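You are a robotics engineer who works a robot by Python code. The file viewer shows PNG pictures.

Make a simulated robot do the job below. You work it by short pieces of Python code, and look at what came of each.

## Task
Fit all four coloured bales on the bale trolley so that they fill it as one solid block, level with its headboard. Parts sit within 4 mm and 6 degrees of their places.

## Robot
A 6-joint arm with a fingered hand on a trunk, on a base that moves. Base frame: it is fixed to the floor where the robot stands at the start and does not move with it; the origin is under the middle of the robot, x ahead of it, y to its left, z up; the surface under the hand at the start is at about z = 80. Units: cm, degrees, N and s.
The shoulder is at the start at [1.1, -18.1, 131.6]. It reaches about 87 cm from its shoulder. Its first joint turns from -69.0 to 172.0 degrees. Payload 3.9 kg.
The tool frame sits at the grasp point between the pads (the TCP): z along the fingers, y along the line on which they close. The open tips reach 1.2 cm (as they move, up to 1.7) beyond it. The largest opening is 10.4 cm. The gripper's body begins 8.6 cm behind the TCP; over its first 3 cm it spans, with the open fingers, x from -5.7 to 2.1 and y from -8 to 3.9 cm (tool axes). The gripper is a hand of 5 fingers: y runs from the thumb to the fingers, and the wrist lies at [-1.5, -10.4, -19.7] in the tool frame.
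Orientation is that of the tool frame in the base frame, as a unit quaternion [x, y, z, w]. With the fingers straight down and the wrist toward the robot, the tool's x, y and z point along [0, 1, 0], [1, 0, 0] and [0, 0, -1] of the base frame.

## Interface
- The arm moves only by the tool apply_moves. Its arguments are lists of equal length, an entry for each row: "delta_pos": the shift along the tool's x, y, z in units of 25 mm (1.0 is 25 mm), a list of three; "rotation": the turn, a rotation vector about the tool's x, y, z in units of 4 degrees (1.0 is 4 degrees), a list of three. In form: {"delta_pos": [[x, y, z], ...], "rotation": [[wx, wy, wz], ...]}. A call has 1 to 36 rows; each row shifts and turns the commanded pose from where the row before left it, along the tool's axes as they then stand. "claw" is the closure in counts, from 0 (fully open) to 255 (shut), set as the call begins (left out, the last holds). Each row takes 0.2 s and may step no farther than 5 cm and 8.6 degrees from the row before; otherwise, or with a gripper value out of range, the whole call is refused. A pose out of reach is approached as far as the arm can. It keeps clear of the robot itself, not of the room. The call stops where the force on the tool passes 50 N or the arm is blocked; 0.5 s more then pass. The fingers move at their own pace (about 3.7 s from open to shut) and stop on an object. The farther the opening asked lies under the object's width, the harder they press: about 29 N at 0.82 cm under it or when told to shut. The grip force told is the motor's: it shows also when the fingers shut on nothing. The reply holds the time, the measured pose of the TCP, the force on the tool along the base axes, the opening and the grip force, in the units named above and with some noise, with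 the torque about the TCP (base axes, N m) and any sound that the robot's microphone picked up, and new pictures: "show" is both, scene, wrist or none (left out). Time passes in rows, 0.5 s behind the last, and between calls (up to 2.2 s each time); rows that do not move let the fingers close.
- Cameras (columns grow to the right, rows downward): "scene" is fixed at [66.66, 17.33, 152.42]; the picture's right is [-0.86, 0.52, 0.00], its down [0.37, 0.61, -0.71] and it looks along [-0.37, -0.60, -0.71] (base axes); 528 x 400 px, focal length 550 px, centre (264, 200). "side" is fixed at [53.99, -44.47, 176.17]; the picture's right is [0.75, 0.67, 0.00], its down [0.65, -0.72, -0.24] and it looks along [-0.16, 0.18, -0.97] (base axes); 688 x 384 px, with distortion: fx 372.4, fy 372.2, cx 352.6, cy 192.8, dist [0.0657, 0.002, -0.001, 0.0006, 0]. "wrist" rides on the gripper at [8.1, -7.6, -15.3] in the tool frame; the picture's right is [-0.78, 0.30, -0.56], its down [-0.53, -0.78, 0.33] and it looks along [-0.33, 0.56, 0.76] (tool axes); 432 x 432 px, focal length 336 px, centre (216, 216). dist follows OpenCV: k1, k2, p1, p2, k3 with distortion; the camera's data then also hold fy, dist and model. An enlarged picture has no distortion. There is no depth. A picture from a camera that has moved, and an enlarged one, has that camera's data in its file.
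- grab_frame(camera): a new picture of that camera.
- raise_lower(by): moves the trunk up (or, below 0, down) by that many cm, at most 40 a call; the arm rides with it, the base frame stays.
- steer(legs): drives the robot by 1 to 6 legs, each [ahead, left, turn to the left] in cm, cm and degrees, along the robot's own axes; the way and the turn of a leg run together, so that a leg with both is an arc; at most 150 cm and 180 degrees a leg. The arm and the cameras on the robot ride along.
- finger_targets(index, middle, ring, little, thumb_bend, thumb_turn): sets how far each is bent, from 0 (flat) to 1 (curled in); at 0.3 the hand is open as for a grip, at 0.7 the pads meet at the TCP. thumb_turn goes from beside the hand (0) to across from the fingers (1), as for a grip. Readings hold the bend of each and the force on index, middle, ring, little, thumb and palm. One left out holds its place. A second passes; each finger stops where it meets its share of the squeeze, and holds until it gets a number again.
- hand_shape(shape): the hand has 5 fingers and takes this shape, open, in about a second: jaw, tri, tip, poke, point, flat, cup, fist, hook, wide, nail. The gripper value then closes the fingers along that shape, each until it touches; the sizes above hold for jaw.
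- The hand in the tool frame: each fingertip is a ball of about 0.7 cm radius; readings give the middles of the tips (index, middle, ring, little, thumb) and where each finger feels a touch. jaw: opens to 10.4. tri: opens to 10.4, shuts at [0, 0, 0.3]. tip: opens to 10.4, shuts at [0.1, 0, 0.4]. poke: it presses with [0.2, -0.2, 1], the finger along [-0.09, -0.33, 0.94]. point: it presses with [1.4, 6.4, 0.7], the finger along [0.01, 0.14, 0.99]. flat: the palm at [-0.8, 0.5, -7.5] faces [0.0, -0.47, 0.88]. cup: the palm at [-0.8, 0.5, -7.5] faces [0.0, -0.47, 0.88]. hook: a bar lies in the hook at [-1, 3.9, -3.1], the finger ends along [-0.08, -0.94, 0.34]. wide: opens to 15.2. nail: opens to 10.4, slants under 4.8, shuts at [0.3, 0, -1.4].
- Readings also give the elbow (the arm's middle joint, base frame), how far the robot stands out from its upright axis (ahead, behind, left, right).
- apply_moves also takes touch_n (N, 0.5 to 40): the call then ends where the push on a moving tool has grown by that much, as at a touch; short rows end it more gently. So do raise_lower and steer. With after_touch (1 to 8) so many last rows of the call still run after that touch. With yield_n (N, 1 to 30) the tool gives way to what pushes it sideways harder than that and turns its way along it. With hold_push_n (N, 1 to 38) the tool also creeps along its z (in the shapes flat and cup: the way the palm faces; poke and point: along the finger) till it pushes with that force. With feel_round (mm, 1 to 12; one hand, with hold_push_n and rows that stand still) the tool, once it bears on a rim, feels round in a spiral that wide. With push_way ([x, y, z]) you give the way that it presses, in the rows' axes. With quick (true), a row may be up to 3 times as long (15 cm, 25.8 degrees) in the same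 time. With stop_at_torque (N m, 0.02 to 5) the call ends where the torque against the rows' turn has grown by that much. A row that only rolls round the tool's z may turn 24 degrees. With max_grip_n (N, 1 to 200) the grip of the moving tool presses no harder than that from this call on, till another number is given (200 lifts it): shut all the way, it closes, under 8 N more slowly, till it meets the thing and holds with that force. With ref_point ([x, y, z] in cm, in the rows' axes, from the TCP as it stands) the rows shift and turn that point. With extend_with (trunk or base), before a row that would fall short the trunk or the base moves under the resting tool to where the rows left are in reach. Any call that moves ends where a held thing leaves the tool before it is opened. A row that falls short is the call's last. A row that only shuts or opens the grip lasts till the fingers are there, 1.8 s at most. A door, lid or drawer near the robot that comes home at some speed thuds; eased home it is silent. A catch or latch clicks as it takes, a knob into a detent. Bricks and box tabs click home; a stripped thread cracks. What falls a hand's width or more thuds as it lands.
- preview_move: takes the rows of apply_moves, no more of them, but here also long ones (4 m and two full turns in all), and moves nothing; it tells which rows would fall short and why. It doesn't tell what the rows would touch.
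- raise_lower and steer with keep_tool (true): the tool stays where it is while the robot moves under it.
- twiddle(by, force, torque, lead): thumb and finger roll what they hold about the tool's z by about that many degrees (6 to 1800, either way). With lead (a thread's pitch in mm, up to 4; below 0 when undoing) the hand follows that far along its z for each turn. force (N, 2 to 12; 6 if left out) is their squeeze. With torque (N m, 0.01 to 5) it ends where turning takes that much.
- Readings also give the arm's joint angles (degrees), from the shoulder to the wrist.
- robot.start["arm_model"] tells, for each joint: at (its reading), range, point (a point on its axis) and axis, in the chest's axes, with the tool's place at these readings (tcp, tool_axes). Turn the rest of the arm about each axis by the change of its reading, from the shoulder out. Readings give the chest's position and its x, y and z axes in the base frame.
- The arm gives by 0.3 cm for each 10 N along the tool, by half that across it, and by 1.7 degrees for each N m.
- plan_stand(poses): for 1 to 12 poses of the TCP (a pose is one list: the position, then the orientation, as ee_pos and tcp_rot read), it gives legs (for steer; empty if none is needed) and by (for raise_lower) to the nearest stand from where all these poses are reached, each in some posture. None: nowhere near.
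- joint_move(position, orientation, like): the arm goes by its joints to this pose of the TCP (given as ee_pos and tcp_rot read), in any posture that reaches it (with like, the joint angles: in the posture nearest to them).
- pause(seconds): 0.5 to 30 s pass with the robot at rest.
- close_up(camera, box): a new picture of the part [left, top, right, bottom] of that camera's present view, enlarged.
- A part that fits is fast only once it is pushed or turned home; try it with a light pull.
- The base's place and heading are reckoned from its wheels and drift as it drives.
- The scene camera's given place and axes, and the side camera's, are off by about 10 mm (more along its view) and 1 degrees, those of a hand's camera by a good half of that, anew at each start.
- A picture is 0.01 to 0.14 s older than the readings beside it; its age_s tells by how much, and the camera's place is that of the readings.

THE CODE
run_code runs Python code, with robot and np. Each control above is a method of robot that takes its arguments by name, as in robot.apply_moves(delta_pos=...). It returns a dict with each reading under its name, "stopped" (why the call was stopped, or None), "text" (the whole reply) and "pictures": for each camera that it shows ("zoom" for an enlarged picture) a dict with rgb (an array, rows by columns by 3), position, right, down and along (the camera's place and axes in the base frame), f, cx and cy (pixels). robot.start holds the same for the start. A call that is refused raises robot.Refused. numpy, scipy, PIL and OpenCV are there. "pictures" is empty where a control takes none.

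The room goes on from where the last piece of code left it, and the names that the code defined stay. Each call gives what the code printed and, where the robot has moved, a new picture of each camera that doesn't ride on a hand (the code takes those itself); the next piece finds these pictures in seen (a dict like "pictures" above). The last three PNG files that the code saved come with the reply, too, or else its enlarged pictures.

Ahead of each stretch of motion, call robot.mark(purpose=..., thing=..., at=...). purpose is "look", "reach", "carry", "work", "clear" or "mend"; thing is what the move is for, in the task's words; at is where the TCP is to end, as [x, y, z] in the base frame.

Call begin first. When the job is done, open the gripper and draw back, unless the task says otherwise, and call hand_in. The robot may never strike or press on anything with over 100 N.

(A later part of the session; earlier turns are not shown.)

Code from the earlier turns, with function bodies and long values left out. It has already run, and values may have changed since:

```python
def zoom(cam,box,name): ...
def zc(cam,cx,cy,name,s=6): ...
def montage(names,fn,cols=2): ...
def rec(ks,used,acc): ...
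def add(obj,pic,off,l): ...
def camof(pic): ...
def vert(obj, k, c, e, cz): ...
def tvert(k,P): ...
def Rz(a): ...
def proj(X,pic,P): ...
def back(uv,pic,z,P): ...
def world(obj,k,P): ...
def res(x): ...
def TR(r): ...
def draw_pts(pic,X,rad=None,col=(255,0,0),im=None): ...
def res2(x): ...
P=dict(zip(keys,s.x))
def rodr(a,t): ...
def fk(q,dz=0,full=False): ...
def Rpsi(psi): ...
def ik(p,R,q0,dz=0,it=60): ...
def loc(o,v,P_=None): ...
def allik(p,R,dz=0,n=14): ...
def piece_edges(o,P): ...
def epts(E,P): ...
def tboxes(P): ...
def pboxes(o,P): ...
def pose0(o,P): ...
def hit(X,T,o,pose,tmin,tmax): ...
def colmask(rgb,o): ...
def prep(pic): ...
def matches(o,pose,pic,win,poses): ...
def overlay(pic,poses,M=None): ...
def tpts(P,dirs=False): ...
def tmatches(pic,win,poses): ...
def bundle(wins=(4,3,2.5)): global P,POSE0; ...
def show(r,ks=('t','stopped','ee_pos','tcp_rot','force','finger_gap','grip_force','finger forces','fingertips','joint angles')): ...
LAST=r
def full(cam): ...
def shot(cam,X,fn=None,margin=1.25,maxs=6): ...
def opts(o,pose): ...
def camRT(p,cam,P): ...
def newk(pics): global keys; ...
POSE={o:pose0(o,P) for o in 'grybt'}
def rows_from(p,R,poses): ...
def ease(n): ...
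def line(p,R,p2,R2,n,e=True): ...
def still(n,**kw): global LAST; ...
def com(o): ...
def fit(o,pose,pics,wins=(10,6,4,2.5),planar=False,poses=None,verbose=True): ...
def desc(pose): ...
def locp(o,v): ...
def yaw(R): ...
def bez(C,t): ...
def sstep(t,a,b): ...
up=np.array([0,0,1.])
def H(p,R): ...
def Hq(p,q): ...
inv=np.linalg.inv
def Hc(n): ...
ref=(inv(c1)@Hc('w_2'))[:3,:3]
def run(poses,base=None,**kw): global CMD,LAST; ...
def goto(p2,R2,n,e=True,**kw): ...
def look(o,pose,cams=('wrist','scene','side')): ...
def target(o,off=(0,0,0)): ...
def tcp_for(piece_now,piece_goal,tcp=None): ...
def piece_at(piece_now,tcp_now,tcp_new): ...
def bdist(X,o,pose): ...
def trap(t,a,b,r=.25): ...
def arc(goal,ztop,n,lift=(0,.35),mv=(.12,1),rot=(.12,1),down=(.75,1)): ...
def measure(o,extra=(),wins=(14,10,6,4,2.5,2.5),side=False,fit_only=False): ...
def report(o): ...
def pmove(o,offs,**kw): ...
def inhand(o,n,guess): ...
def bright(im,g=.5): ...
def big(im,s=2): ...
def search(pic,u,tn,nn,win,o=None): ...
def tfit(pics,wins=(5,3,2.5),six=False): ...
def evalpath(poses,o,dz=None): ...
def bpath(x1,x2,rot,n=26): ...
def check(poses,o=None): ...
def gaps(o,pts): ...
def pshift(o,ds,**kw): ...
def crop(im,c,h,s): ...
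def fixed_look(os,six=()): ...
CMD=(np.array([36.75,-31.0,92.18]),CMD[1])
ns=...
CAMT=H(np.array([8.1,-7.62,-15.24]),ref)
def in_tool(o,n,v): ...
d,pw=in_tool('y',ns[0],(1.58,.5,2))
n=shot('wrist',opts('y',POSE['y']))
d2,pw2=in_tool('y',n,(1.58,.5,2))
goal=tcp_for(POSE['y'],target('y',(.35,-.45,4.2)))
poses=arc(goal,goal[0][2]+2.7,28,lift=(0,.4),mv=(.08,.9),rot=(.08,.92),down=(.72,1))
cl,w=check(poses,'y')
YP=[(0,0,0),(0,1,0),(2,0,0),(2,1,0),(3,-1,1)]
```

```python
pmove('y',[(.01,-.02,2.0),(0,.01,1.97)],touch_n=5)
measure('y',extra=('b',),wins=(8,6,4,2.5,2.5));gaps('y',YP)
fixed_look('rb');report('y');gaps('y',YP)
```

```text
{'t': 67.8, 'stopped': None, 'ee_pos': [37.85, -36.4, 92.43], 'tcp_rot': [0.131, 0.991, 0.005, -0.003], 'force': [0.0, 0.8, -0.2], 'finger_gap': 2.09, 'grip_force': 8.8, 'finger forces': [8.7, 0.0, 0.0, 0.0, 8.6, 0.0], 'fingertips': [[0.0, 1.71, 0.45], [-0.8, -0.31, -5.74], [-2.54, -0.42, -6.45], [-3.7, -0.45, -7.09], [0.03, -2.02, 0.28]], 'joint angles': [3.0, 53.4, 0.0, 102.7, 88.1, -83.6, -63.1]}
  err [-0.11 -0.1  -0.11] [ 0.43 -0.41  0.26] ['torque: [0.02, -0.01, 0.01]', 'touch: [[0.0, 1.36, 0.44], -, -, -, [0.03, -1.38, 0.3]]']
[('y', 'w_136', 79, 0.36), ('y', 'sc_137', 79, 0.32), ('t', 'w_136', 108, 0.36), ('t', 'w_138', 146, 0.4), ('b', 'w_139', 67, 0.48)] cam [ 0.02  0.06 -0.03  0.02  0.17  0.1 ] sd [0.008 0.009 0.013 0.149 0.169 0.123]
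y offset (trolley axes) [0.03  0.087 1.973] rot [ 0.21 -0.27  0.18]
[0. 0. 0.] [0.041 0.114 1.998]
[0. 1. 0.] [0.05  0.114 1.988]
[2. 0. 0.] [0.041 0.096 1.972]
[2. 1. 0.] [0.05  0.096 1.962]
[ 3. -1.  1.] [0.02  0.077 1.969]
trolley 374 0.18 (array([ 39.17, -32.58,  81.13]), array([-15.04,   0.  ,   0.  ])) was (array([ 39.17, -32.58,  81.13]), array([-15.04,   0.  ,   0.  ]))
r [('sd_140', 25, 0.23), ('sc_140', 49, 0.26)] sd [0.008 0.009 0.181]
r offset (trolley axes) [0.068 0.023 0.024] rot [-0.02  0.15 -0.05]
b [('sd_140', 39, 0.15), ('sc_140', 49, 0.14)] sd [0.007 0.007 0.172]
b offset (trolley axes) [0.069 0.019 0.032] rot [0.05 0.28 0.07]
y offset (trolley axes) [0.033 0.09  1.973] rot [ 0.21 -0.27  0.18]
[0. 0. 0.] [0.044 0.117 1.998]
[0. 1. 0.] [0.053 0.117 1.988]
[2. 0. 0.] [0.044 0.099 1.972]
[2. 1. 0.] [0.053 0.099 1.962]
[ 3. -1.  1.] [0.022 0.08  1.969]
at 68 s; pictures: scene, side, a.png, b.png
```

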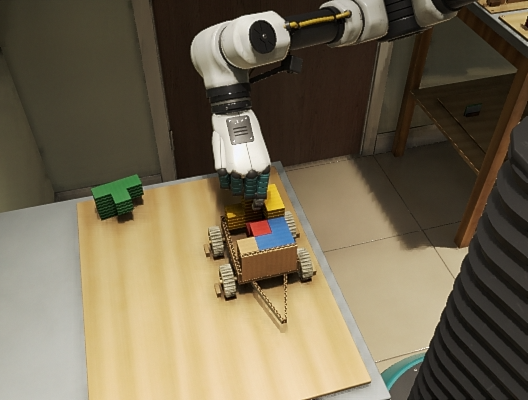

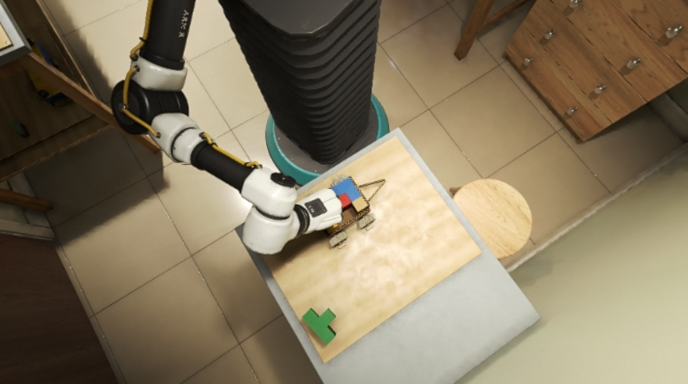

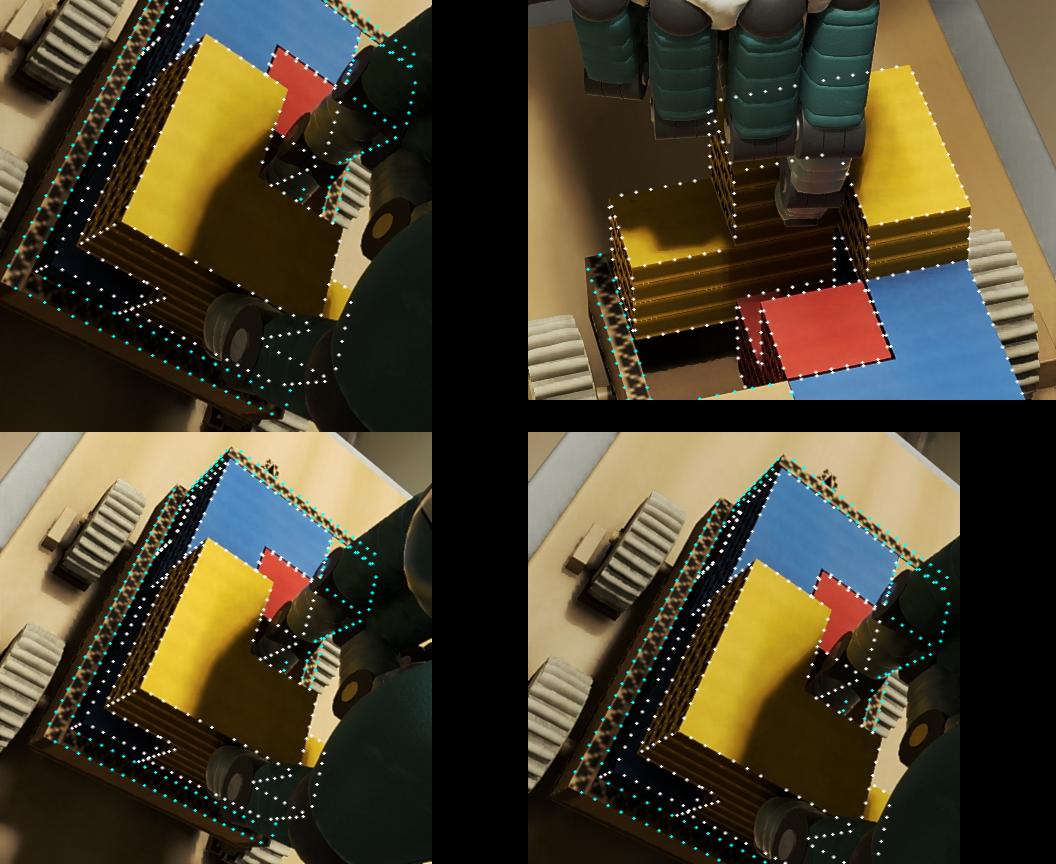

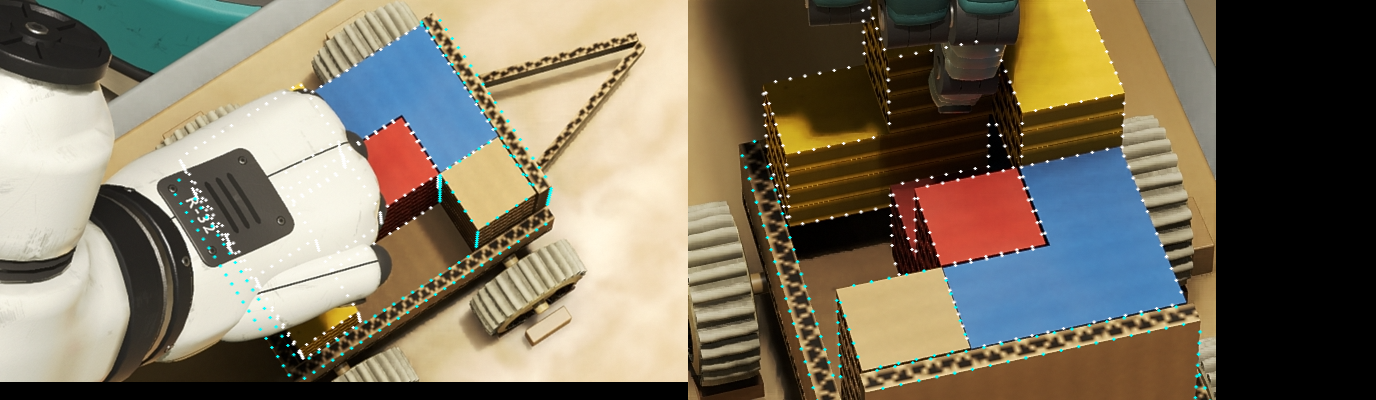

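```python
pshift('y',[(-.04,-.02,-.12),(-.04,-.03,-.3),(-.04,-.04,-.55),(-.03,-.07,-.85),(-.02,-.1,-1.2)],touch_n=3.5)
measure('y',extra=('b',),wins=(14,10,6,4,2.5,2.5));gaps('y',YP)
```

```text
{'t': 69.3, 'stopped': None, 'ee_pos': [37.9, -36.47, 91.18], 'tcp_rot': [0.131, 0.991, 0.005, -0.003], 'force': [0.0, 1.1, 0.5], 'finger_gap': 2.11, 'grip_force': 9.0, 'finger forces': [9.1, 0.0, 0.1, 0.0, 9.2, 0.0], 'fingertips': [[0.0, 1.71, 0.45], [-0.8, -0.31, -5.74], [-2.54, -0.42, -6.45], [-3.7, -0.45, -7.09], [0.04, -1.86, 0.3]], 'joint angles': [2.9, 51.7, 0.0, 101.2, 86.6, -83.8, -64.7]}
  err [-0.01 -0.07 -0.16] [ 0.43 -0.41  0.26] ['torque: [0.02, 0.02, 0.04]', 'touch: [[0.11, 1.31, 0.37], -, -, -, [0.11, -1.4, 0.34]]']
[('y', 'w_143', 70, 0.47), ('y', 'sc_144', 63, 0.23), ('t', 'w_143', 98, 0.35), ('t', 'w_145', 141, 0.47), ('b', 'w_146', 56, 0.44)] cam [ 0.03  0.16 -0.01  0.05  0.03  0.06] sd [0.01  0.012 0.012 0.166 0.196 0.132]
y offset (trolley axes) [-0.003  0.003  0.76 ] rot [ 0.03  0.19 -1.  ]
[0. 0. 0.] [ 0.001 -0.079  0.745]
[0. 1. 0.] [-0.048 -0.078  0.743]
[2. 0. 0.] [0.002 0.019 0.763]
[2. 1. 0.] [-0.047  0.02   0.762]
[ 3. -1.  1.] [0.061 0.067 0.774]
at 69 s; pictures: scene, side, a.png
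```

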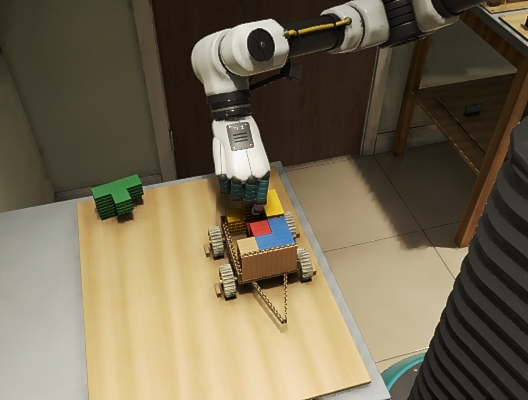

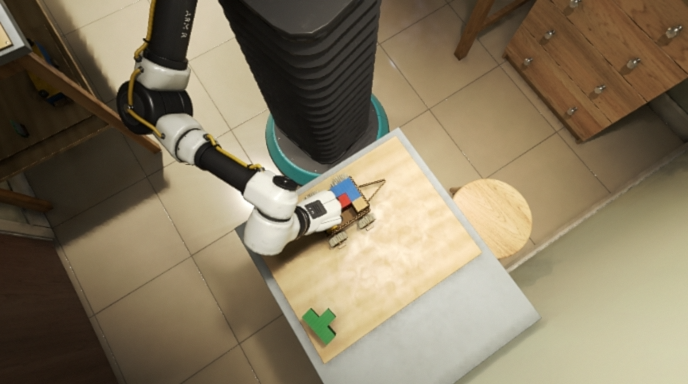

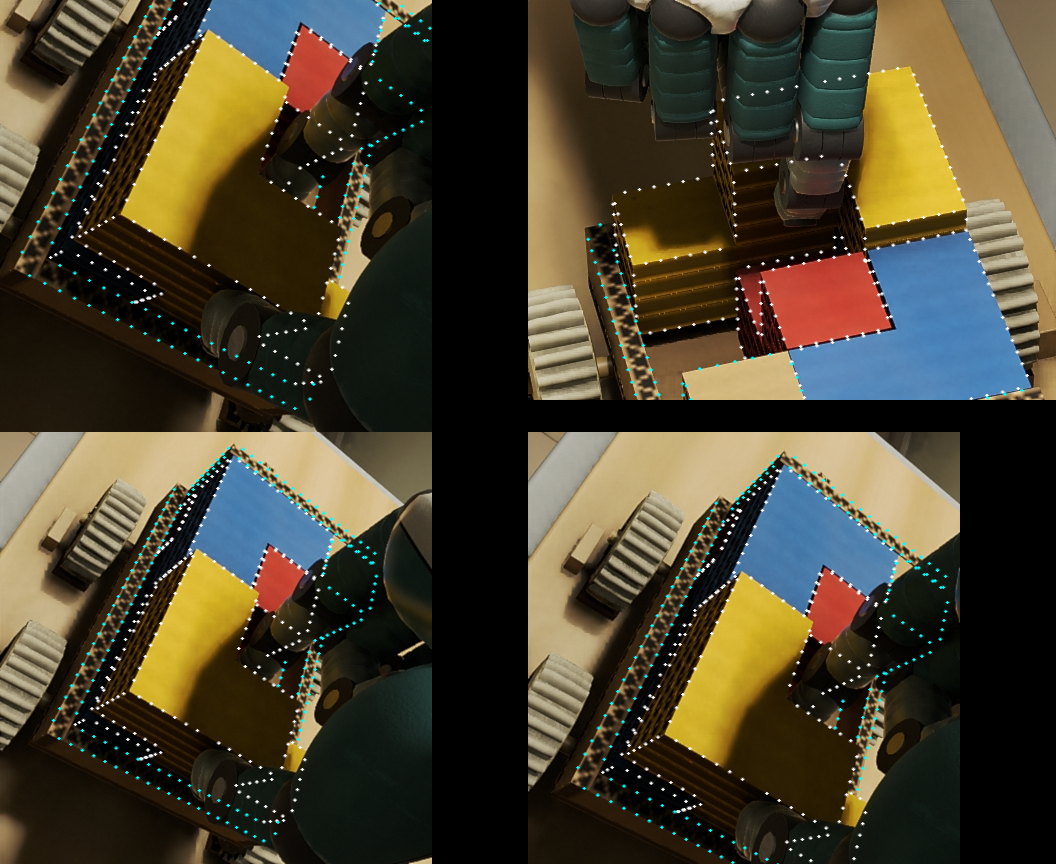

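```python
pmove('y',[(-.02,-.03,.55),(-.04,-.06,.28),(-.05,-.08,.08),(-.05,-.08,-.02)],touch_n=4)
measure('y',extra=('b',),wins=(10,6,4,2.5,2.5));gaps('y',YP)
```

```text
{'t': 70.5, 'stopped': None, 'ee_pos': [37.74, -36.53, 90.46], 'tcp_rot': [0.124, 0.992, 0.001, -0.005], 'force': [-1.0, -1.2, 0.1], 'finger_gap': 2.14, 'grip_force': 9.4, 'finger forces': [9.2, 0.0, 0.0, 0.0, 9.5, 0.0], 'fingertips': [[0.0, 1.71, 0.45], [-0.8, -0.31, -5.74], [-2.54, -0.42, -6.45], [-3.7, -0.45, -7.09], [0.04, -1.86, 0.3]], 'joint angles': [3.4, 50.2, 0.0, 100.2, 85.2, -85.2, -66.2]}
  err [-0.1  -0.07 -0.1 ] [0.09 0.06 0.07] ['torque: [0.02, -0.04, -0.01]', 'touch: [[0.15, 1.24, 0.42], -, -, -, [0.11, -1.49, 0.29]]']
[('y', 'w_149', 72, 0.47), ('y', 'sc_150', 58, 0.12), ('t', 'w_149', 90, 0.33), ('t', 'w_151', 142, 0.39), ('b', 'w_152', 55, 0.51)] cam [-0.07  0.17  0.04  0.15  0.16  0.08] sd [0.011 0.01  0.011 0.155 0.208 0.131]
y offset (trolley axes) [-0.12  -0.074  0.015] rot [-0.32  0.03  0.06]
[0. 0. 0.] [-0.122 -0.087  0.008]
[0. 1. 0.] [-0.12  -0.087  0.024]
[2. 0. 0.] [-0.122 -0.092  0.011]
[2. 1. 0.] [-0.12  -0.092  0.026]
[ 3. -1.  1.] [-0.124 -0.079 -0.003]
at 70 s; pictures: scene, side, a.png
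```

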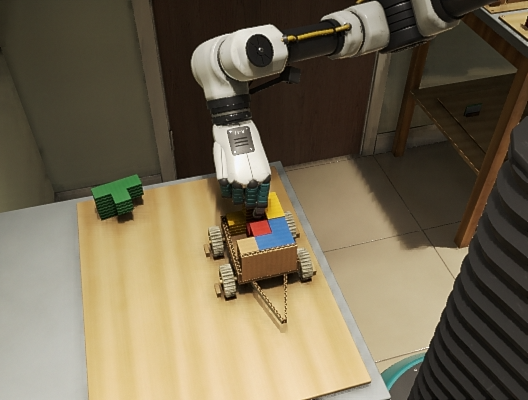

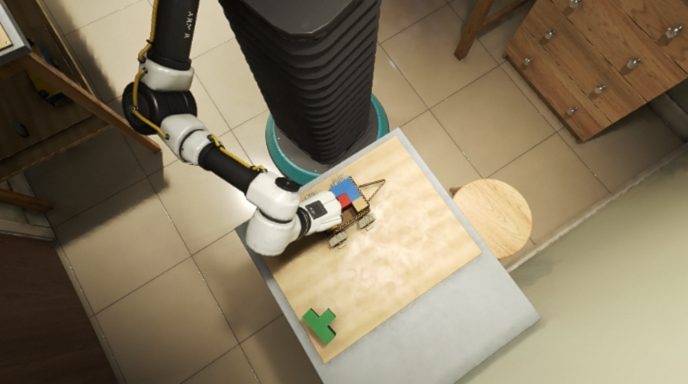

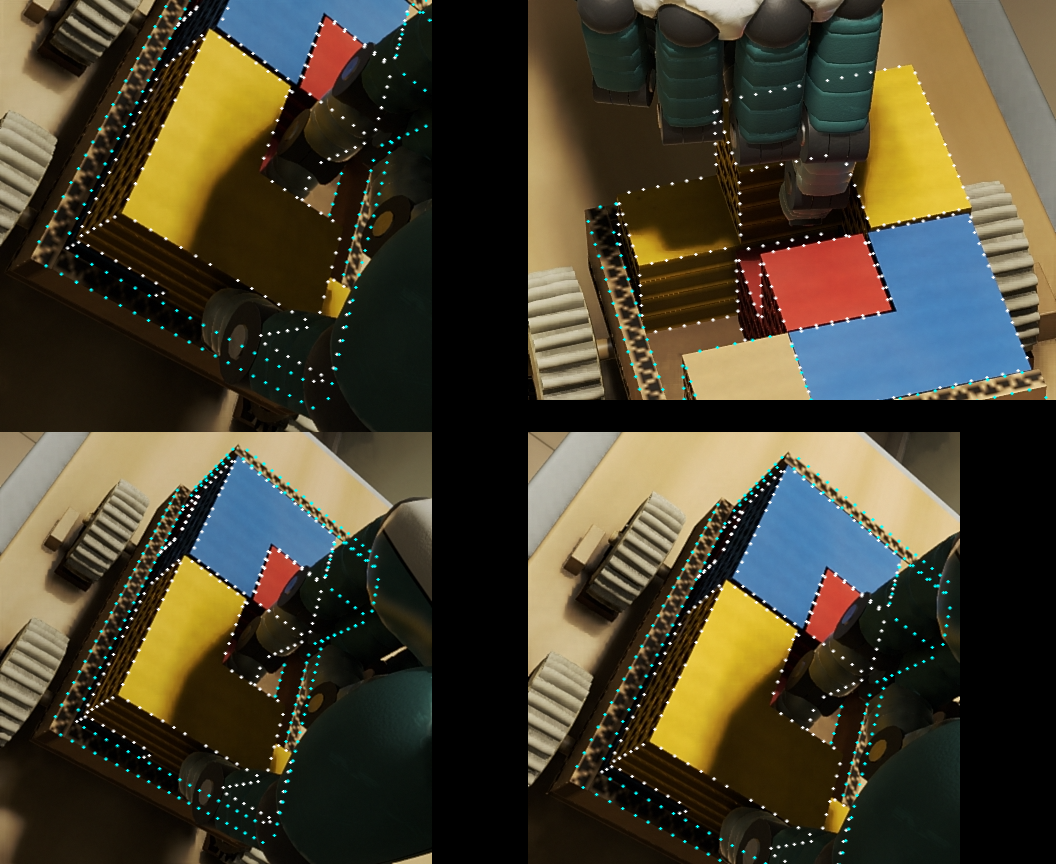

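```python
ns=look('g',POSE['g'],('scene','side'));old=POSE['g'];POSE['g']=fit('g',old,ns,planar=True);print(desc(old),desc(POSE['g']))
p,R=CMD
robot.mark(purpose='clear',thing='yellow bale',at=(p+3*up).round(1).tolist())
run([(p,R)]*4+[(p+h*up,R) for h in(.4,1.2,2.2,3.0)],claw=168)
pg=locp('g',(1.5,.62,2))+[0,0,-.2];Rg=Rpsi(yaw(POSE['g'][0]))
poses=arc((pg,Rg),CMD[0][2]+.7,20,lift=(0,.2),mv=(0,.75),rot=(0,.75),down=(.45,1))
cl,w=check(poses)
if min(cl[:13])>1.5 and w>3 and np.linalg.norm(old[1]-POSE['g'][1])<.2:
    robot.mark(purpose='reach',thing='green bale',at=pg.round(1).tolist())
    run(poses,claw=0)
    ns=look('g',POSE['g'])
    montage([overlay(n,POSE) for n in ns],'a.png')
    fixed_look('rby','y')
```

```text
g [('sc_154', 96, 0.14), ('sd_156', 60, 0.1)] sd [0.005 0.005 0.09 ]
(array([ 50.09, -57.  ,  81.13]), array([-3.45,  0.  ,  0.  ])) (array([ 50.09, -57.  ,  81.13]), array([-3.42,  0.  ,  0.  ]))
{'t': 73.1, 'stopped': None, 'ee_pos': [37.69, -36.62, 93.46], 'tcp_rot': [0.124, 0.992, 0.001, -0.005], 'force': [1.0, -0.5, 0.0], 'finger_gap': 3.46, 'grip_force': 0.1, 'finger forces': [0.0, 0.0, 0.1, 0.0, 0.0, 0.1], 'fingertips': [[-0.15, 2.45, 0.43], [-0.91, -0.42, -4.79], [-2.43, -0.7, -5.55], [-3.59, -0.77, -6.18], [0.01, -2.63, 0.29]], 'joint angles': [3.3, 54.8, 0.0, 103.7, 89.3, -84.4, -62.7]}
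  err [-0.15 -0.16 -0.1 ] [0.09 0.06 0.07] ['torque: [0.03, 0.0, -0.01]']
clear [2.6, 2.7, 3.1, 4.1, 5.8, 7.3, 9.2, 10.2, 8.4, 7.2, 6.5, 5.7, 4.8, 3.8, 2.8, 1.7, 0.8, 0.1, 0.0, 0.0] joint margin 31 joint step 6 end [ 36.  36.   0.  46.  43. -54. -26.] max step 2.5 7.0
every row is in reach
{'t': 78.0, 'stopped': None, 'ee_pos': [54.3, -55.7, 86.29], 'tcp_rot': [0.727, 0.687, 0.003, -0.001], 'force': [-1.1, -0.7, 0.7], 'finger_gap': 9.78, 'grip_force': 0.1, 'finger forces': [0.0, 0.0, 0.0, 0.0, 0.1, 0.0], 'fingertips': [[-0.03, 5.73, 0.23], [-0.95, -0.43, -4.72], [-2.43, -0.7, -5.55], [-3.59, -0.77, -6.18], [0.05, -5.91, 0.2]], 'joint angles': [34.2, 36.1, 0.0, 49.0, 43.6, -54.2, -24.2]}
  err [-0.09 -0.18 -0.25] [ 0.32 -0.17  0.18] ['torque: [0.0, 0.02, 0.0]']
trolley 398 0.21 (array([ 39.17, -32.58,  81.13]), array([-15.04,   0.  ,   0.  ])) was (array([ 39.17, -32.58,  81.13]), array([-15.04,   0.  ,   0.  ]))
r [('sd_163', 59, 0.22), ('sc_163', 49, 0.16)] sd [0.008 0.007 0.161]
r offset (trolley axes) [0.065 0.017 0.024] rot [-0.02  0.15 -0.01]
b [('sd_163', 50, 0.18), ('sc_163', 46, 0.17)] sd [0.006 0.007 0.168]
b offset (trolley axes) [0.025 0.039 0.032] rot [ 0.05  0.28 -0.78]
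y [('sd_163', 87, 0.2), ('sc_163', 73, 0.09)] sd [0.007 0.008 0.01  0.152 0.193 0.126]
y offset (trolley axes) [-0.113 -0.08   0.034] rot [-0.09  0.17  0.05]
at 78 s; pictures: scene, side, a.png, b.png
```

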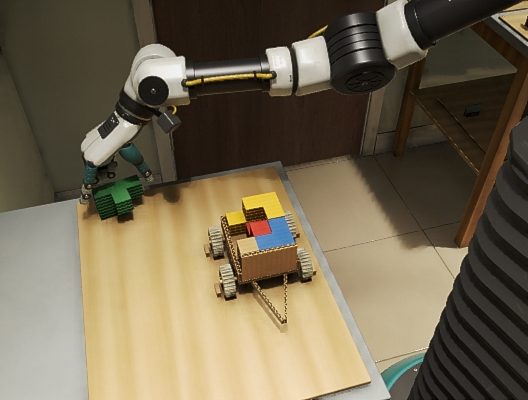

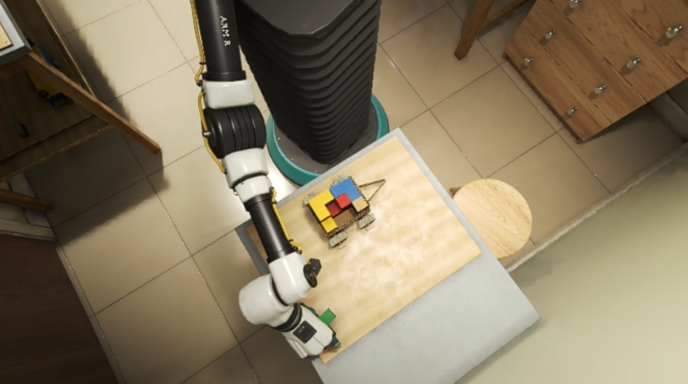

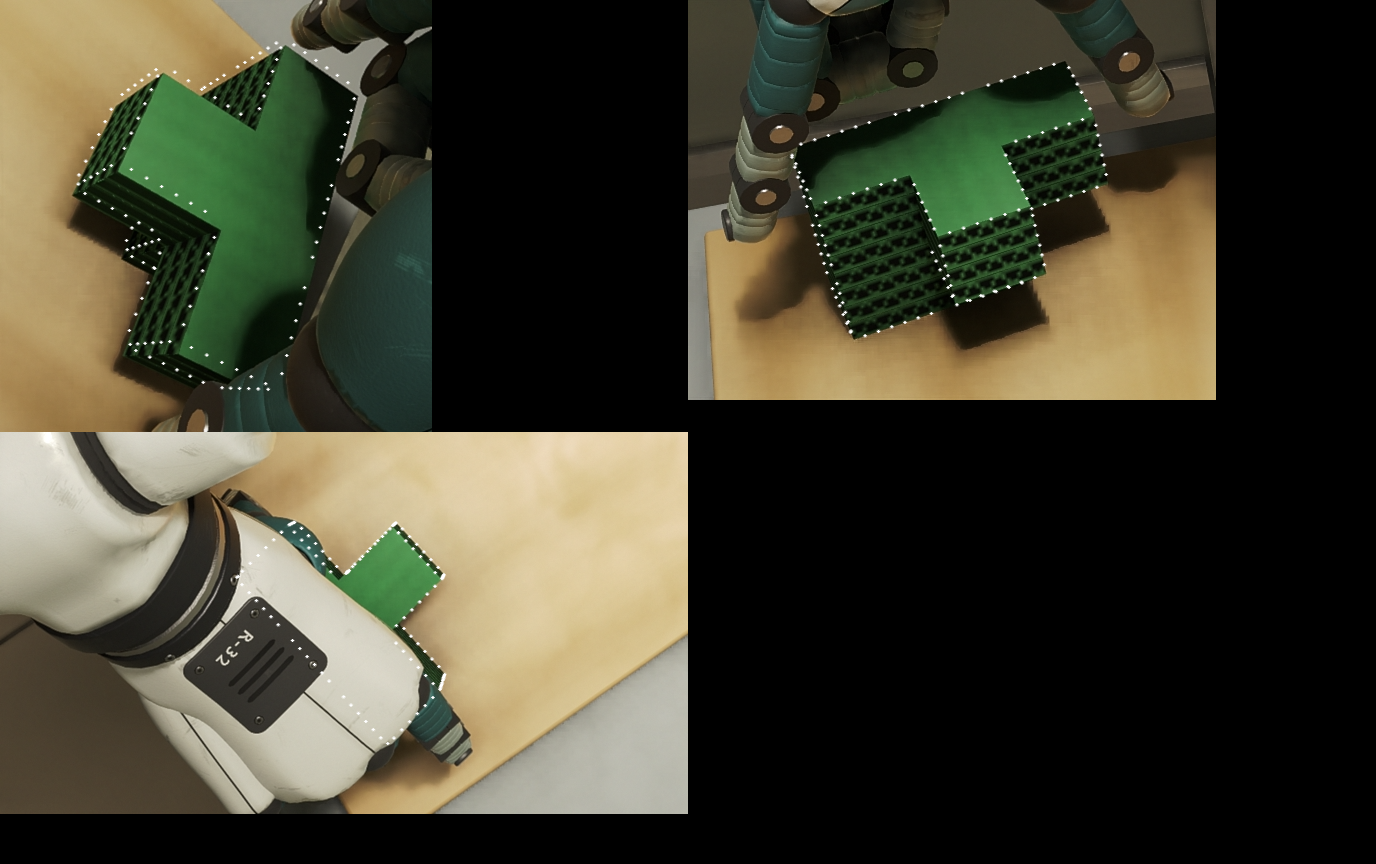

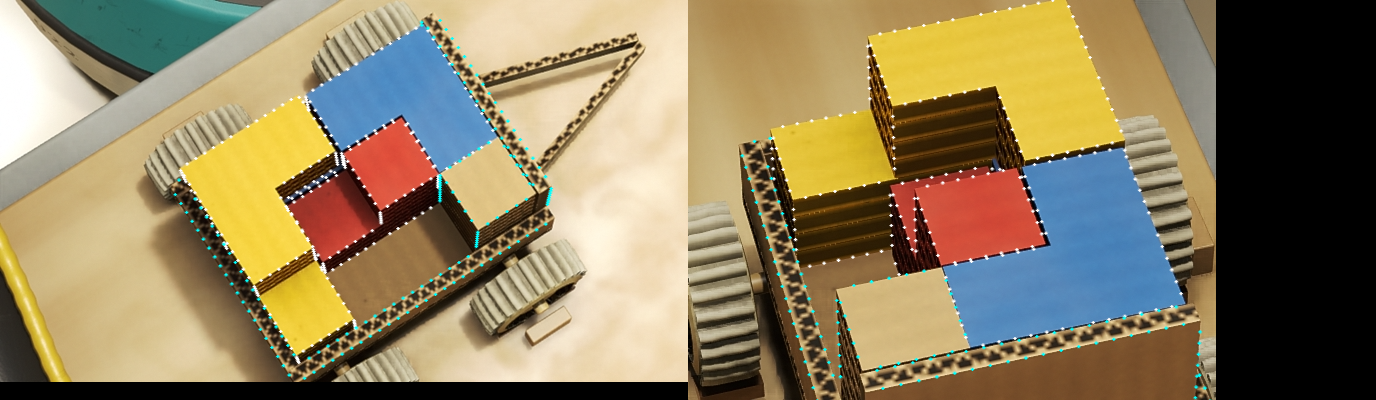

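```python
d,pw=in_tool('g',ns[0],(1.5,.62,2));print(d.round(2),desc(pw),(inv(H(*CMD))@Hc(ns[0]))[:3,3])
p,R=TR(LAST);print(R.T@(locp('g',(1.5,.62,2))-p))
tp=np.array(LAST['fingertips'])[[0,4]]@R.T+p
montage([draw_pts(n,tp,.7) for n in ns[1:]],'a.png')
```

```text
g [('w_158', 98, 0.21)] sd [0.012 0.01  0.02  0.182 0.182 0.104]
[-0.04  0.06 -0.5 ] (array([ 49.85, -57.06,  81.19]), array([-3.45, -0.02,  0.01])) [  7.94012505  -7.95755677 -15.04978207]
[ 0.18725476  0.08122211 -0.44893676]
at 78 s; pictures: a.png
```

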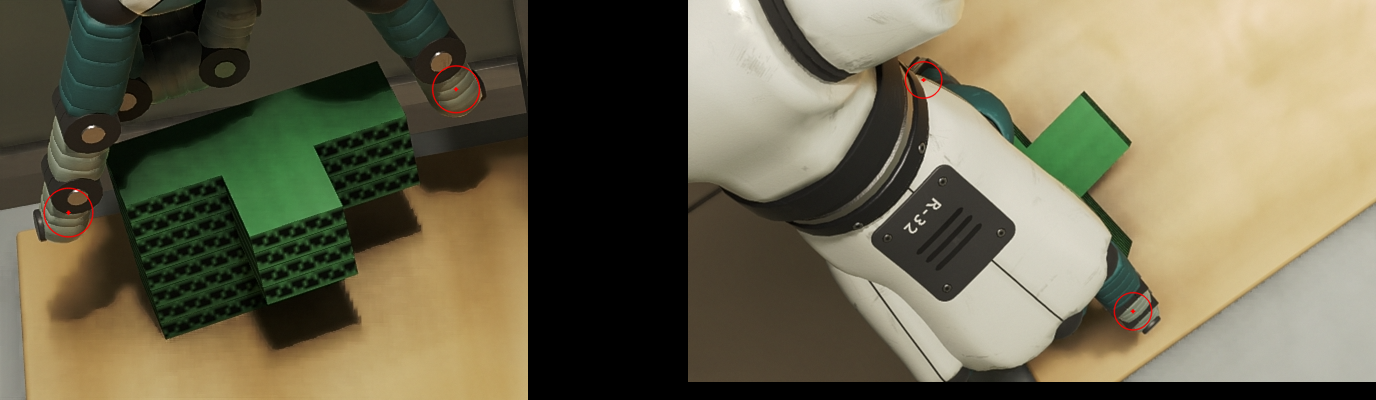

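```python
CMD=(CMD[0]+[-.1,-.12,-.13],CMD[1])
q=CMD[0]+.22*up
run([(q,CMD[1])]*7,claw=255,max_grip_n=9)
n=shot('wrist',opts('g',POSE['g']));d2,pw2=in_tool('g',n,(1.5,.62,2));print(d2.round(2),desc(pw2))
ns=[shot('scene',opts('g',POSE['g'])),shot('side',opts('g',POSE['g']))]
POSE['g']=fit('g',POSE['g'],ns);print(desc(POSE['g']))
montage([overlay(k,POSE) for k in [n]+ns],'b.png')
goal=tcp_for(POSE['g'],target('g',(.4,-.35,6.4)))
poses=arc(goal,goal[0][2]+.7,22,lift=(0,.55),mv=(.1,.97),rot=(.1,.95),down=(.78,1))
cl,w=check(poses,'g')
if min(cl)>.7 and w>3 and min(LAST['finger forces'][0],LAST['finger forces'][4])>5 and np.abs(desc(pw2)[1][1:]).max()<3:
    robot.mark(purpose='carry',thing='green bale',at=tcp_for(POSE['g'],target('g',(0,0,1.35)))[0].round(1).tolist())
    c0=CMD;run(poses);POSE['g']=piece_at(POSE['g'],c0,CMD)
    measure('g',extra=('b','y'),wins=(16,12,8,6,4,2.5,2.5))
```

```text
{'t': 79.8, 'stopped': None, 'ee_pos': [54.37, -55.59, 86.62], 'tcp_rot': [0.727, 0.687, 0.003, -0.001], 'force': [0.3, -0.5, -0.2], 'finger_gap': 7.76, 'grip_force': 8.6, 'finger forces': [9.1, 0.0, 0.0, 0.0, 9.1, 0.0], 'fingertips': [[-0.05, 4.69, 0.39], [-0.84, -0.45, -5.65], [-2.51, -0.58, -6.29], [-3.57, -0.71, -6.81], [0.01, -4.59, 0.26]], 'joint angles': [34.0, 36.2, 0.0, 49.8, 43.6, -54.6, -23.7]}
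  err [ 0.08  0.05 -0.01] [ 0.32 -0.17  0.18] ['mean force: [0.0, -0.07, 0.04]', 'torque: [0.02, 0.02, 0.05]', 'touch: [[-0.06, 4.33, 0.36], -, -, -, [-0.03, -3.97, 0.29]]']
g [('w_165', 90, 0.19)] sd [0.017 0.013 0.023 0.191 0.197 0.109]
[-0.05  0.22 -0.26] (array([ 50.13, -57.17,  81.25]), array([-3.2 ,  0.32, -0.14]))
g [('sc_167', 89, 0.19), ('sd_169', 21, 0.39)] sd [0.013 0.017 0.017 0.175 0.218 0.196]
(array([ 50.3 , -56.85,  81.32]), array([-3.04, -0.11, -0.06]))
clear [13.5, 13.5, 13.4, 13.0, 12.4, 11.8, 11.1, 10.6, 10.3, 9.6, 8.9, 8.1, 6.8, 5.7, 4.9, 4.1, 3.1, 2.2, 1.7, 1.2, 1.0, 0.9] joint margin 21 joint step 5 end [ 15.  48.   0. 100.  84. -94. -59.] max step 2.0 5.6
every row is in reach
{'t': 85.0, 'stopped': None, 'ee_pos': [41.7, -35.29, 97.01], 'tcp_rot': [0.133, 0.991, 0.001, -0.001], 'force': [-0.1, -0.2, -0.2], 'finger_gap': 7.75, 'grip_force': 8.6, 'finger forces': [9.1, 0.0, 0.0, 0.1, 9.2, 0.0], 'fingertips': [[-0.05, 4.69, 0.39], [-0.81, -0.38, -5.83], [-2.51, -0.53, -6.49], [-3.73, -0.5, -7.13], [0.01, -4.59, 0.26]], 'joint angles': [14.2, 48.2, 0.0, 101.4, 84.4, -93.5, -58.3]}
  err [-0.02  0.08 -0.02] [0.22 0.01 0.12] ['torque: [-0.05, 0.02, -0.03]', 'touch: [[0.0, 4.35, 0.26], -, -, -, [0.02, -4.02, 0.35]]']
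[('g', 'w_172', 75, 0.26), ('g', 'sc_173', 74, 0.35), ('t', 'w_172', 46, 0.35), ('t', 'w_174', 141, 0.28), ('b', 'w_175', 45, 0.38), ('y', 'w_176', 74, 0.48)] cam [-0.09  0.05  0.05 -0.12 -0.01 -0.03] sd [0.008 0.011 0.012 0.181 0.156 0.111]
g offset (trolley axes) [ 0.626 -0.469  6.329] rot [-0.25 -0.14 -0.05]
at 85 s; pictures: scene, side, b.png, a.png
```

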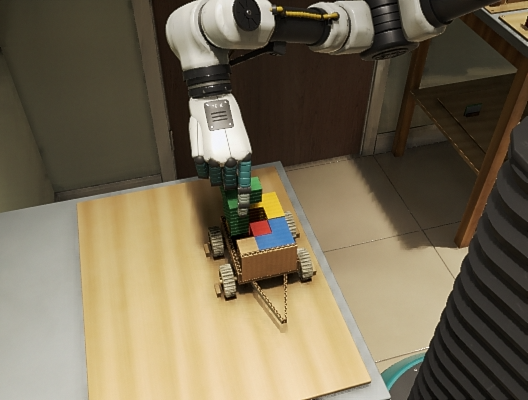

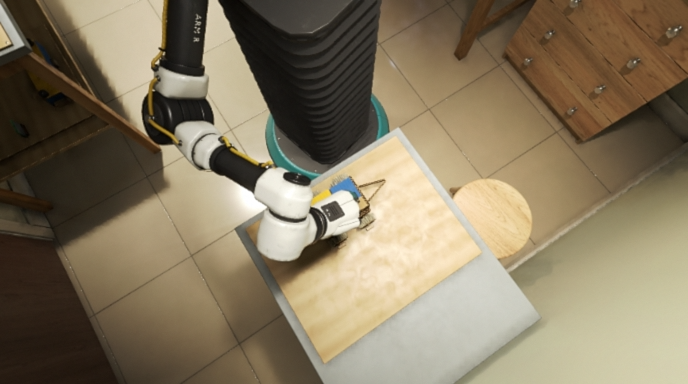

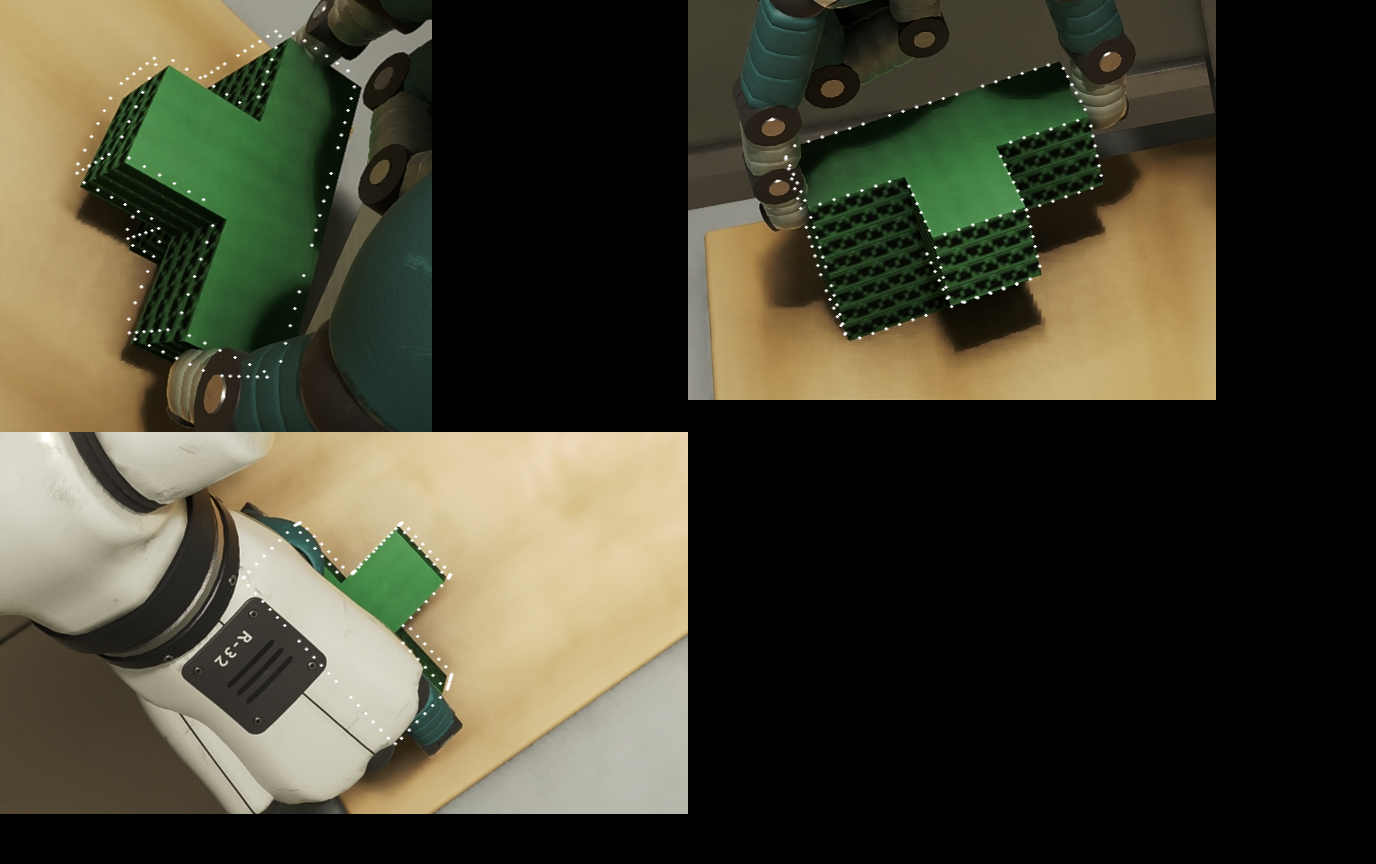

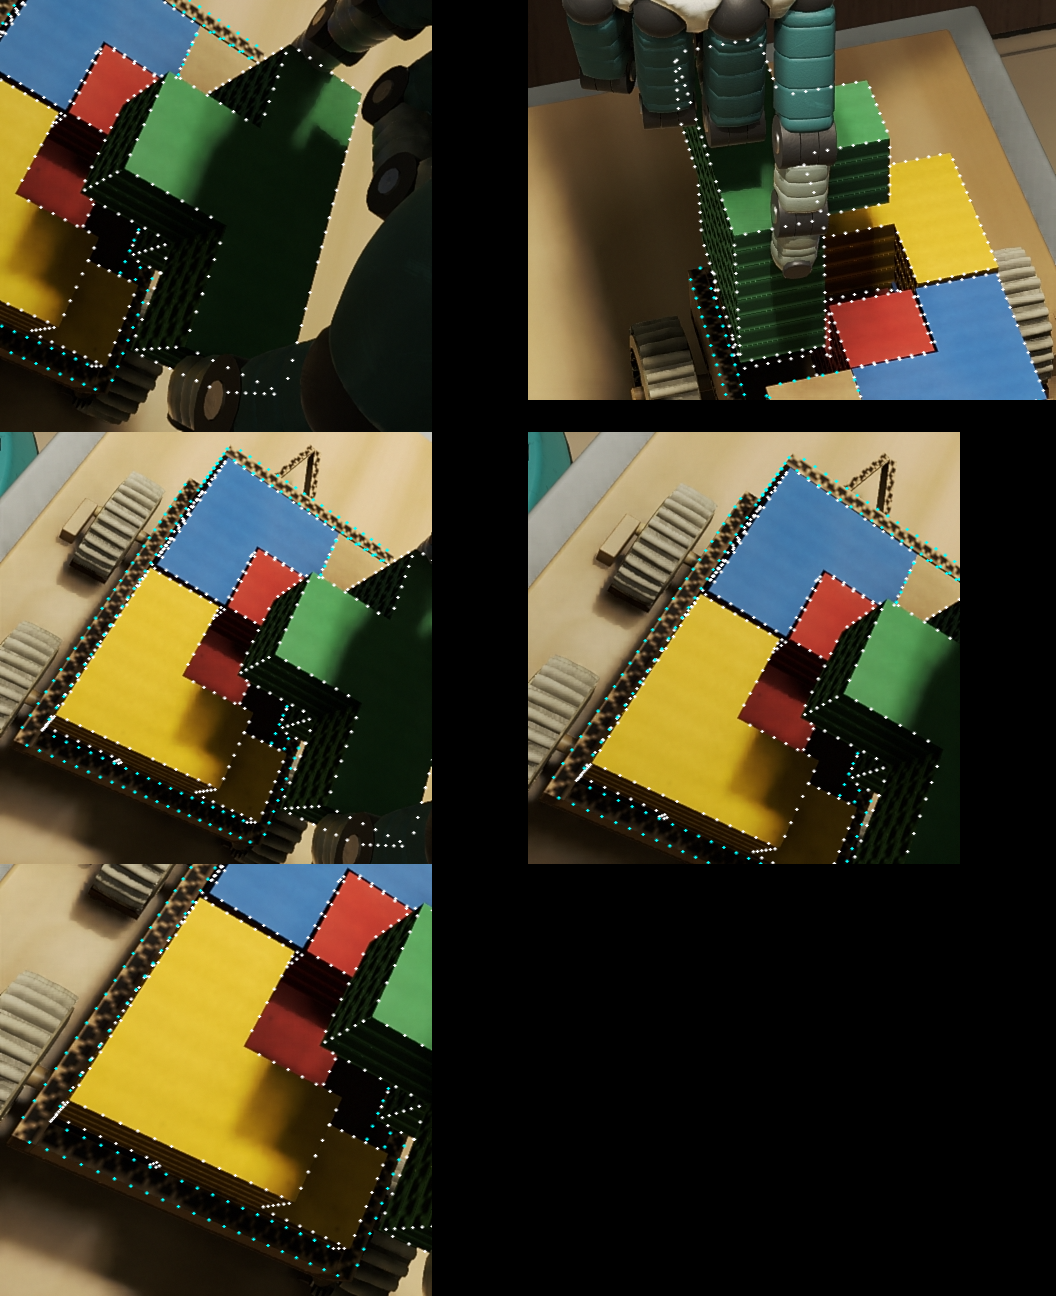

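```python
pmove('g',[(.55,-.42,6.05),(.45,-.33,5.45),(.35,-.22,4.75),(.26,-.12,4.05),(.2,-.06,3.5),(.18,-.04,3.15)],touch_n=4)
measure('g',extra=('b','y'),wins=(10,6,4,2.5,2.5))
GP=[(1,0,0),(3,0,0),(3,1,0),(1,2,1),(2,2,1),(0,1,1)];gaps('g',GP)
```

```text
{'t': 87.0, 'stopped': None, 'ee_pos': [41.29, -34.81, 93.88], 'tcp_rot': [0.133, 0.991, 0.001, -0.002], 'force': [-0.5, 0.6, -0.5], 'finger_gap': 7.75, 'grip_force': 8.9, 'finger forces': [9.1, 0.0, 0.0, 0.1, 9.0, 0.0], 'fingertips': [[-0.05, 4.69, 0.39], [-0.81, -0.38, -5.83], [-2.51, -0.53, -6.49], [-3.73, -0.5, -7.13], [0.01, -4.59, 0.26]], 'joint angles': [12.2, 45.0, 0.0, 99.7, 80.8, -92.2, -61.2]}
  err [-0.12  0.04  0.03] [-0.05  0.05  0.07] ['torque: [0.05, 0.02, -0.02]', 'touch: [[-0.02, 4.27, 0.25], -, -, -, [-0.01, -4.01, 0.28]]']
[('g', 'w_179', 54, 0.25), ('g', 'sc_180', 62, 0.28), ('t', 'w_179', 35, 0.58), ('t', 'w_181', 142, 0.34), ('b', 'w_182', 47, 0.34), ('y', 'w_183', 65, 0.44)] cam [ 0.09  0.01  0.13 -0.12 -0.11 -0.18] sd [0.007 0.013 0.013 0.223 0.141 0.133]
g offset (trolley axes) [ 0.233 -0.076  3.096] rot [-0.18 -0.17 -0.12]
[1. 0. 0.] [ 0.238 -0.091  3.107]
[3. 0. 0.] [ 0.25  -0.091  3.089]
[3. 1. 0.] [ 0.25  -0.085  3.081]
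[1. 2. 1.] [ 0.23  -0.07   3.091]
[2. 2. 1.] [ 0.236 -0.07   3.082]
[0. 1. 1.] [ 0.224 -0.076  3.108]
at 87 s; pictures: scene, side, a.png
```

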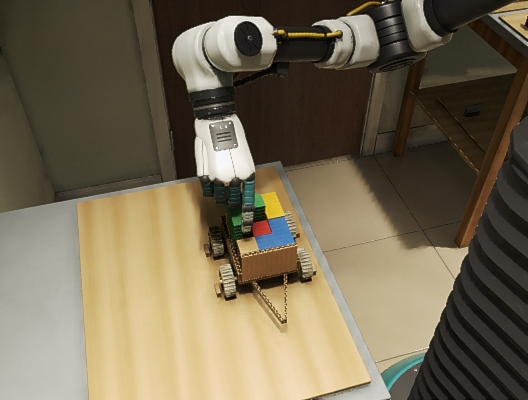

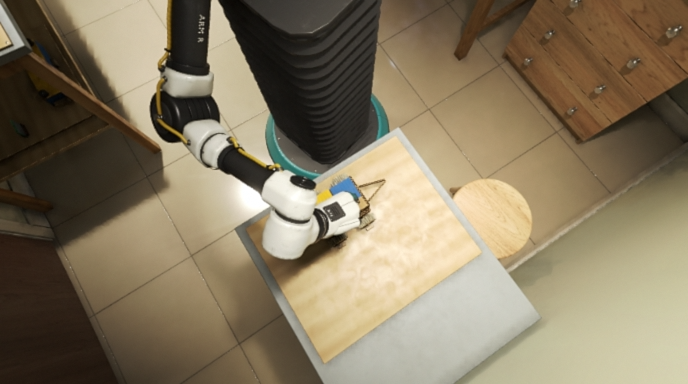

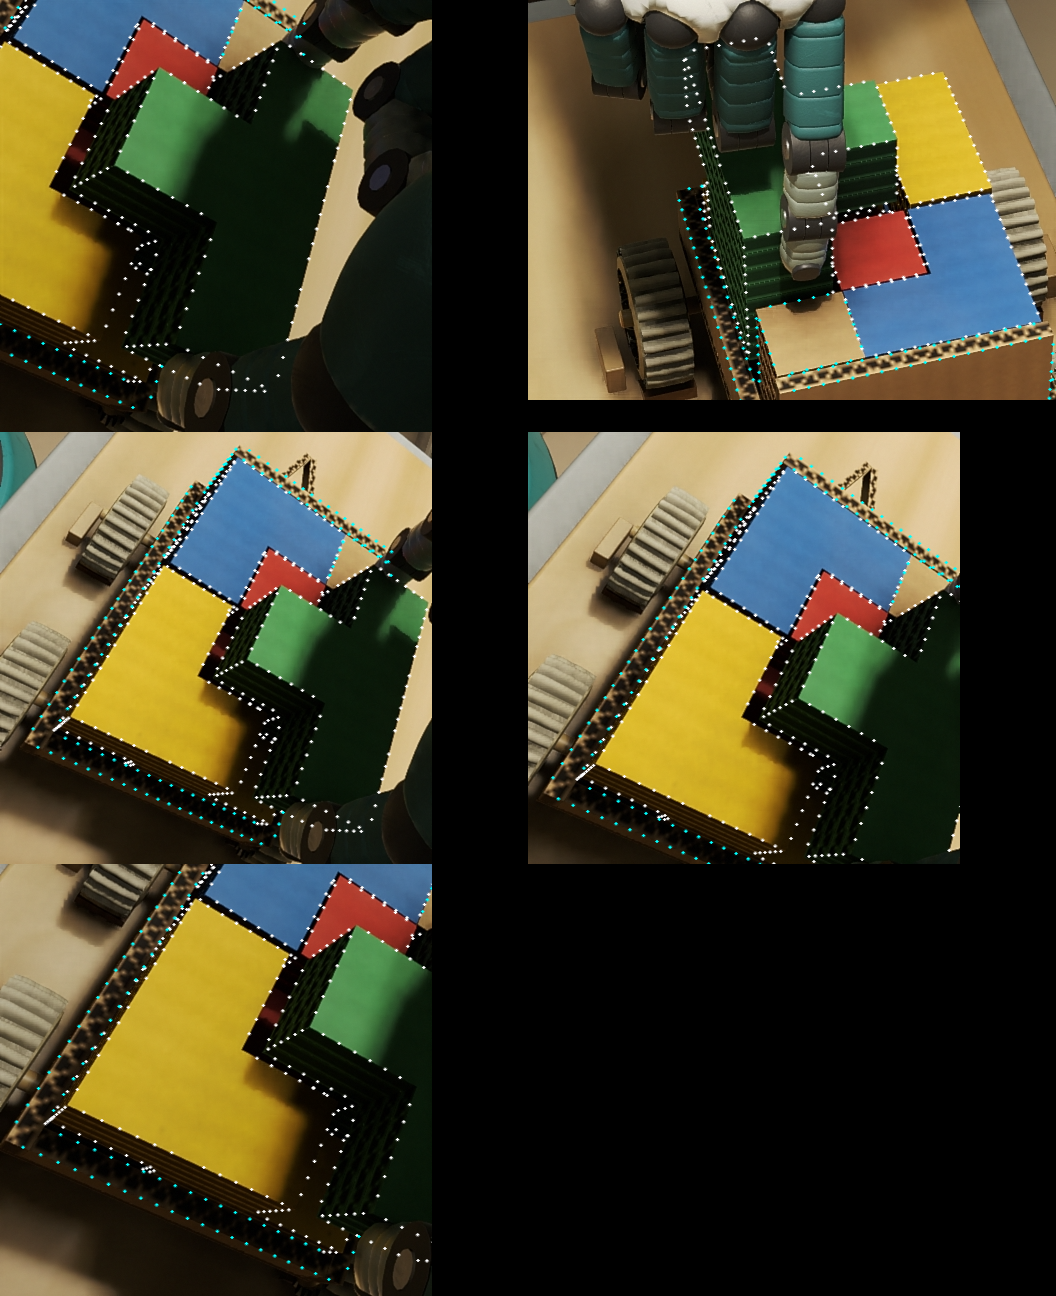

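```python
pshift('g',[(-.04,.05,-.12),(-.08,.055,-.32),(-.12,.055,-.6),(-.2,.055,-.9),(-.25,.055,-1.05)],touch_n=3.5)
measure('g',extra=('b','y'),wins=(10,6,4,2.5,2.5));gaps('g',GP)
```

```text
{'t': 88.5, 'stopped': None, 'ee_pos': [41.19, -34.76, 92.87], 'tcp_rot': [0.133, 0.991, 0.001, -0.001], 'force': [0.4, 0.0, 0.0], 'finger_gap': 7.75, 'grip_force': 9.3, 'finger forces': [9.1, 0.1, 0.1, 0.1, 9.1, 0.0], 'fingertips': [[-0.05, 4.69, 0.39], [-0.81, -0.38, -5.83], [-2.51, -0.53, -6.49], [-3.73, -0.5, -7.13], [0.01, -4.59, 0.26]], 'joint angles': [11.3, 44.2, 0.0, 99.3, 79.9, -91.5, -62.1]}
  err [ 0.01 -0.03  0.07] [-0.06 -0.06  0.07] ['torque: [-0.02, 0.01, 0.0]', 'touch: [[-0.05, 4.39, 0.34], -, -, -, [0.05, -3.98, 0.34]]']
[('g', 'w_186', 54, 0.22), ('g', 'sc_187', 53, 0.28), ('t', 'w_186', 34, 0.46), ('t', 'w_188', 135, 0.36), ('b', 'w_189', 47, 0.29), ('y', 'w_190', 65, 0.47)] cam [ 0.05  0.04  0.05 -0.17 -0.01 -0.02] sd [0.008 0.015 0.013 0.241 0.15  0.142]
g offset (trolley axes) [-0.016  0.048  2.042] rot [-0.23 -0.29 -0.11]
[1. 0. 0.] [-0.003  0.032  2.059]
[3. 0. 0.] [0.008 0.031 2.036]
[3. 1. 0.] [0.008 0.037 2.022]
[1. 2. 1.] [-0.017  0.054  2.031]
[2. 2. 1.] [-0.012  0.054  2.02 ]
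[0. 1. 1.] [-0.022  0.048  2.056]
at 88 s; pictures: scene, side, a.png
```

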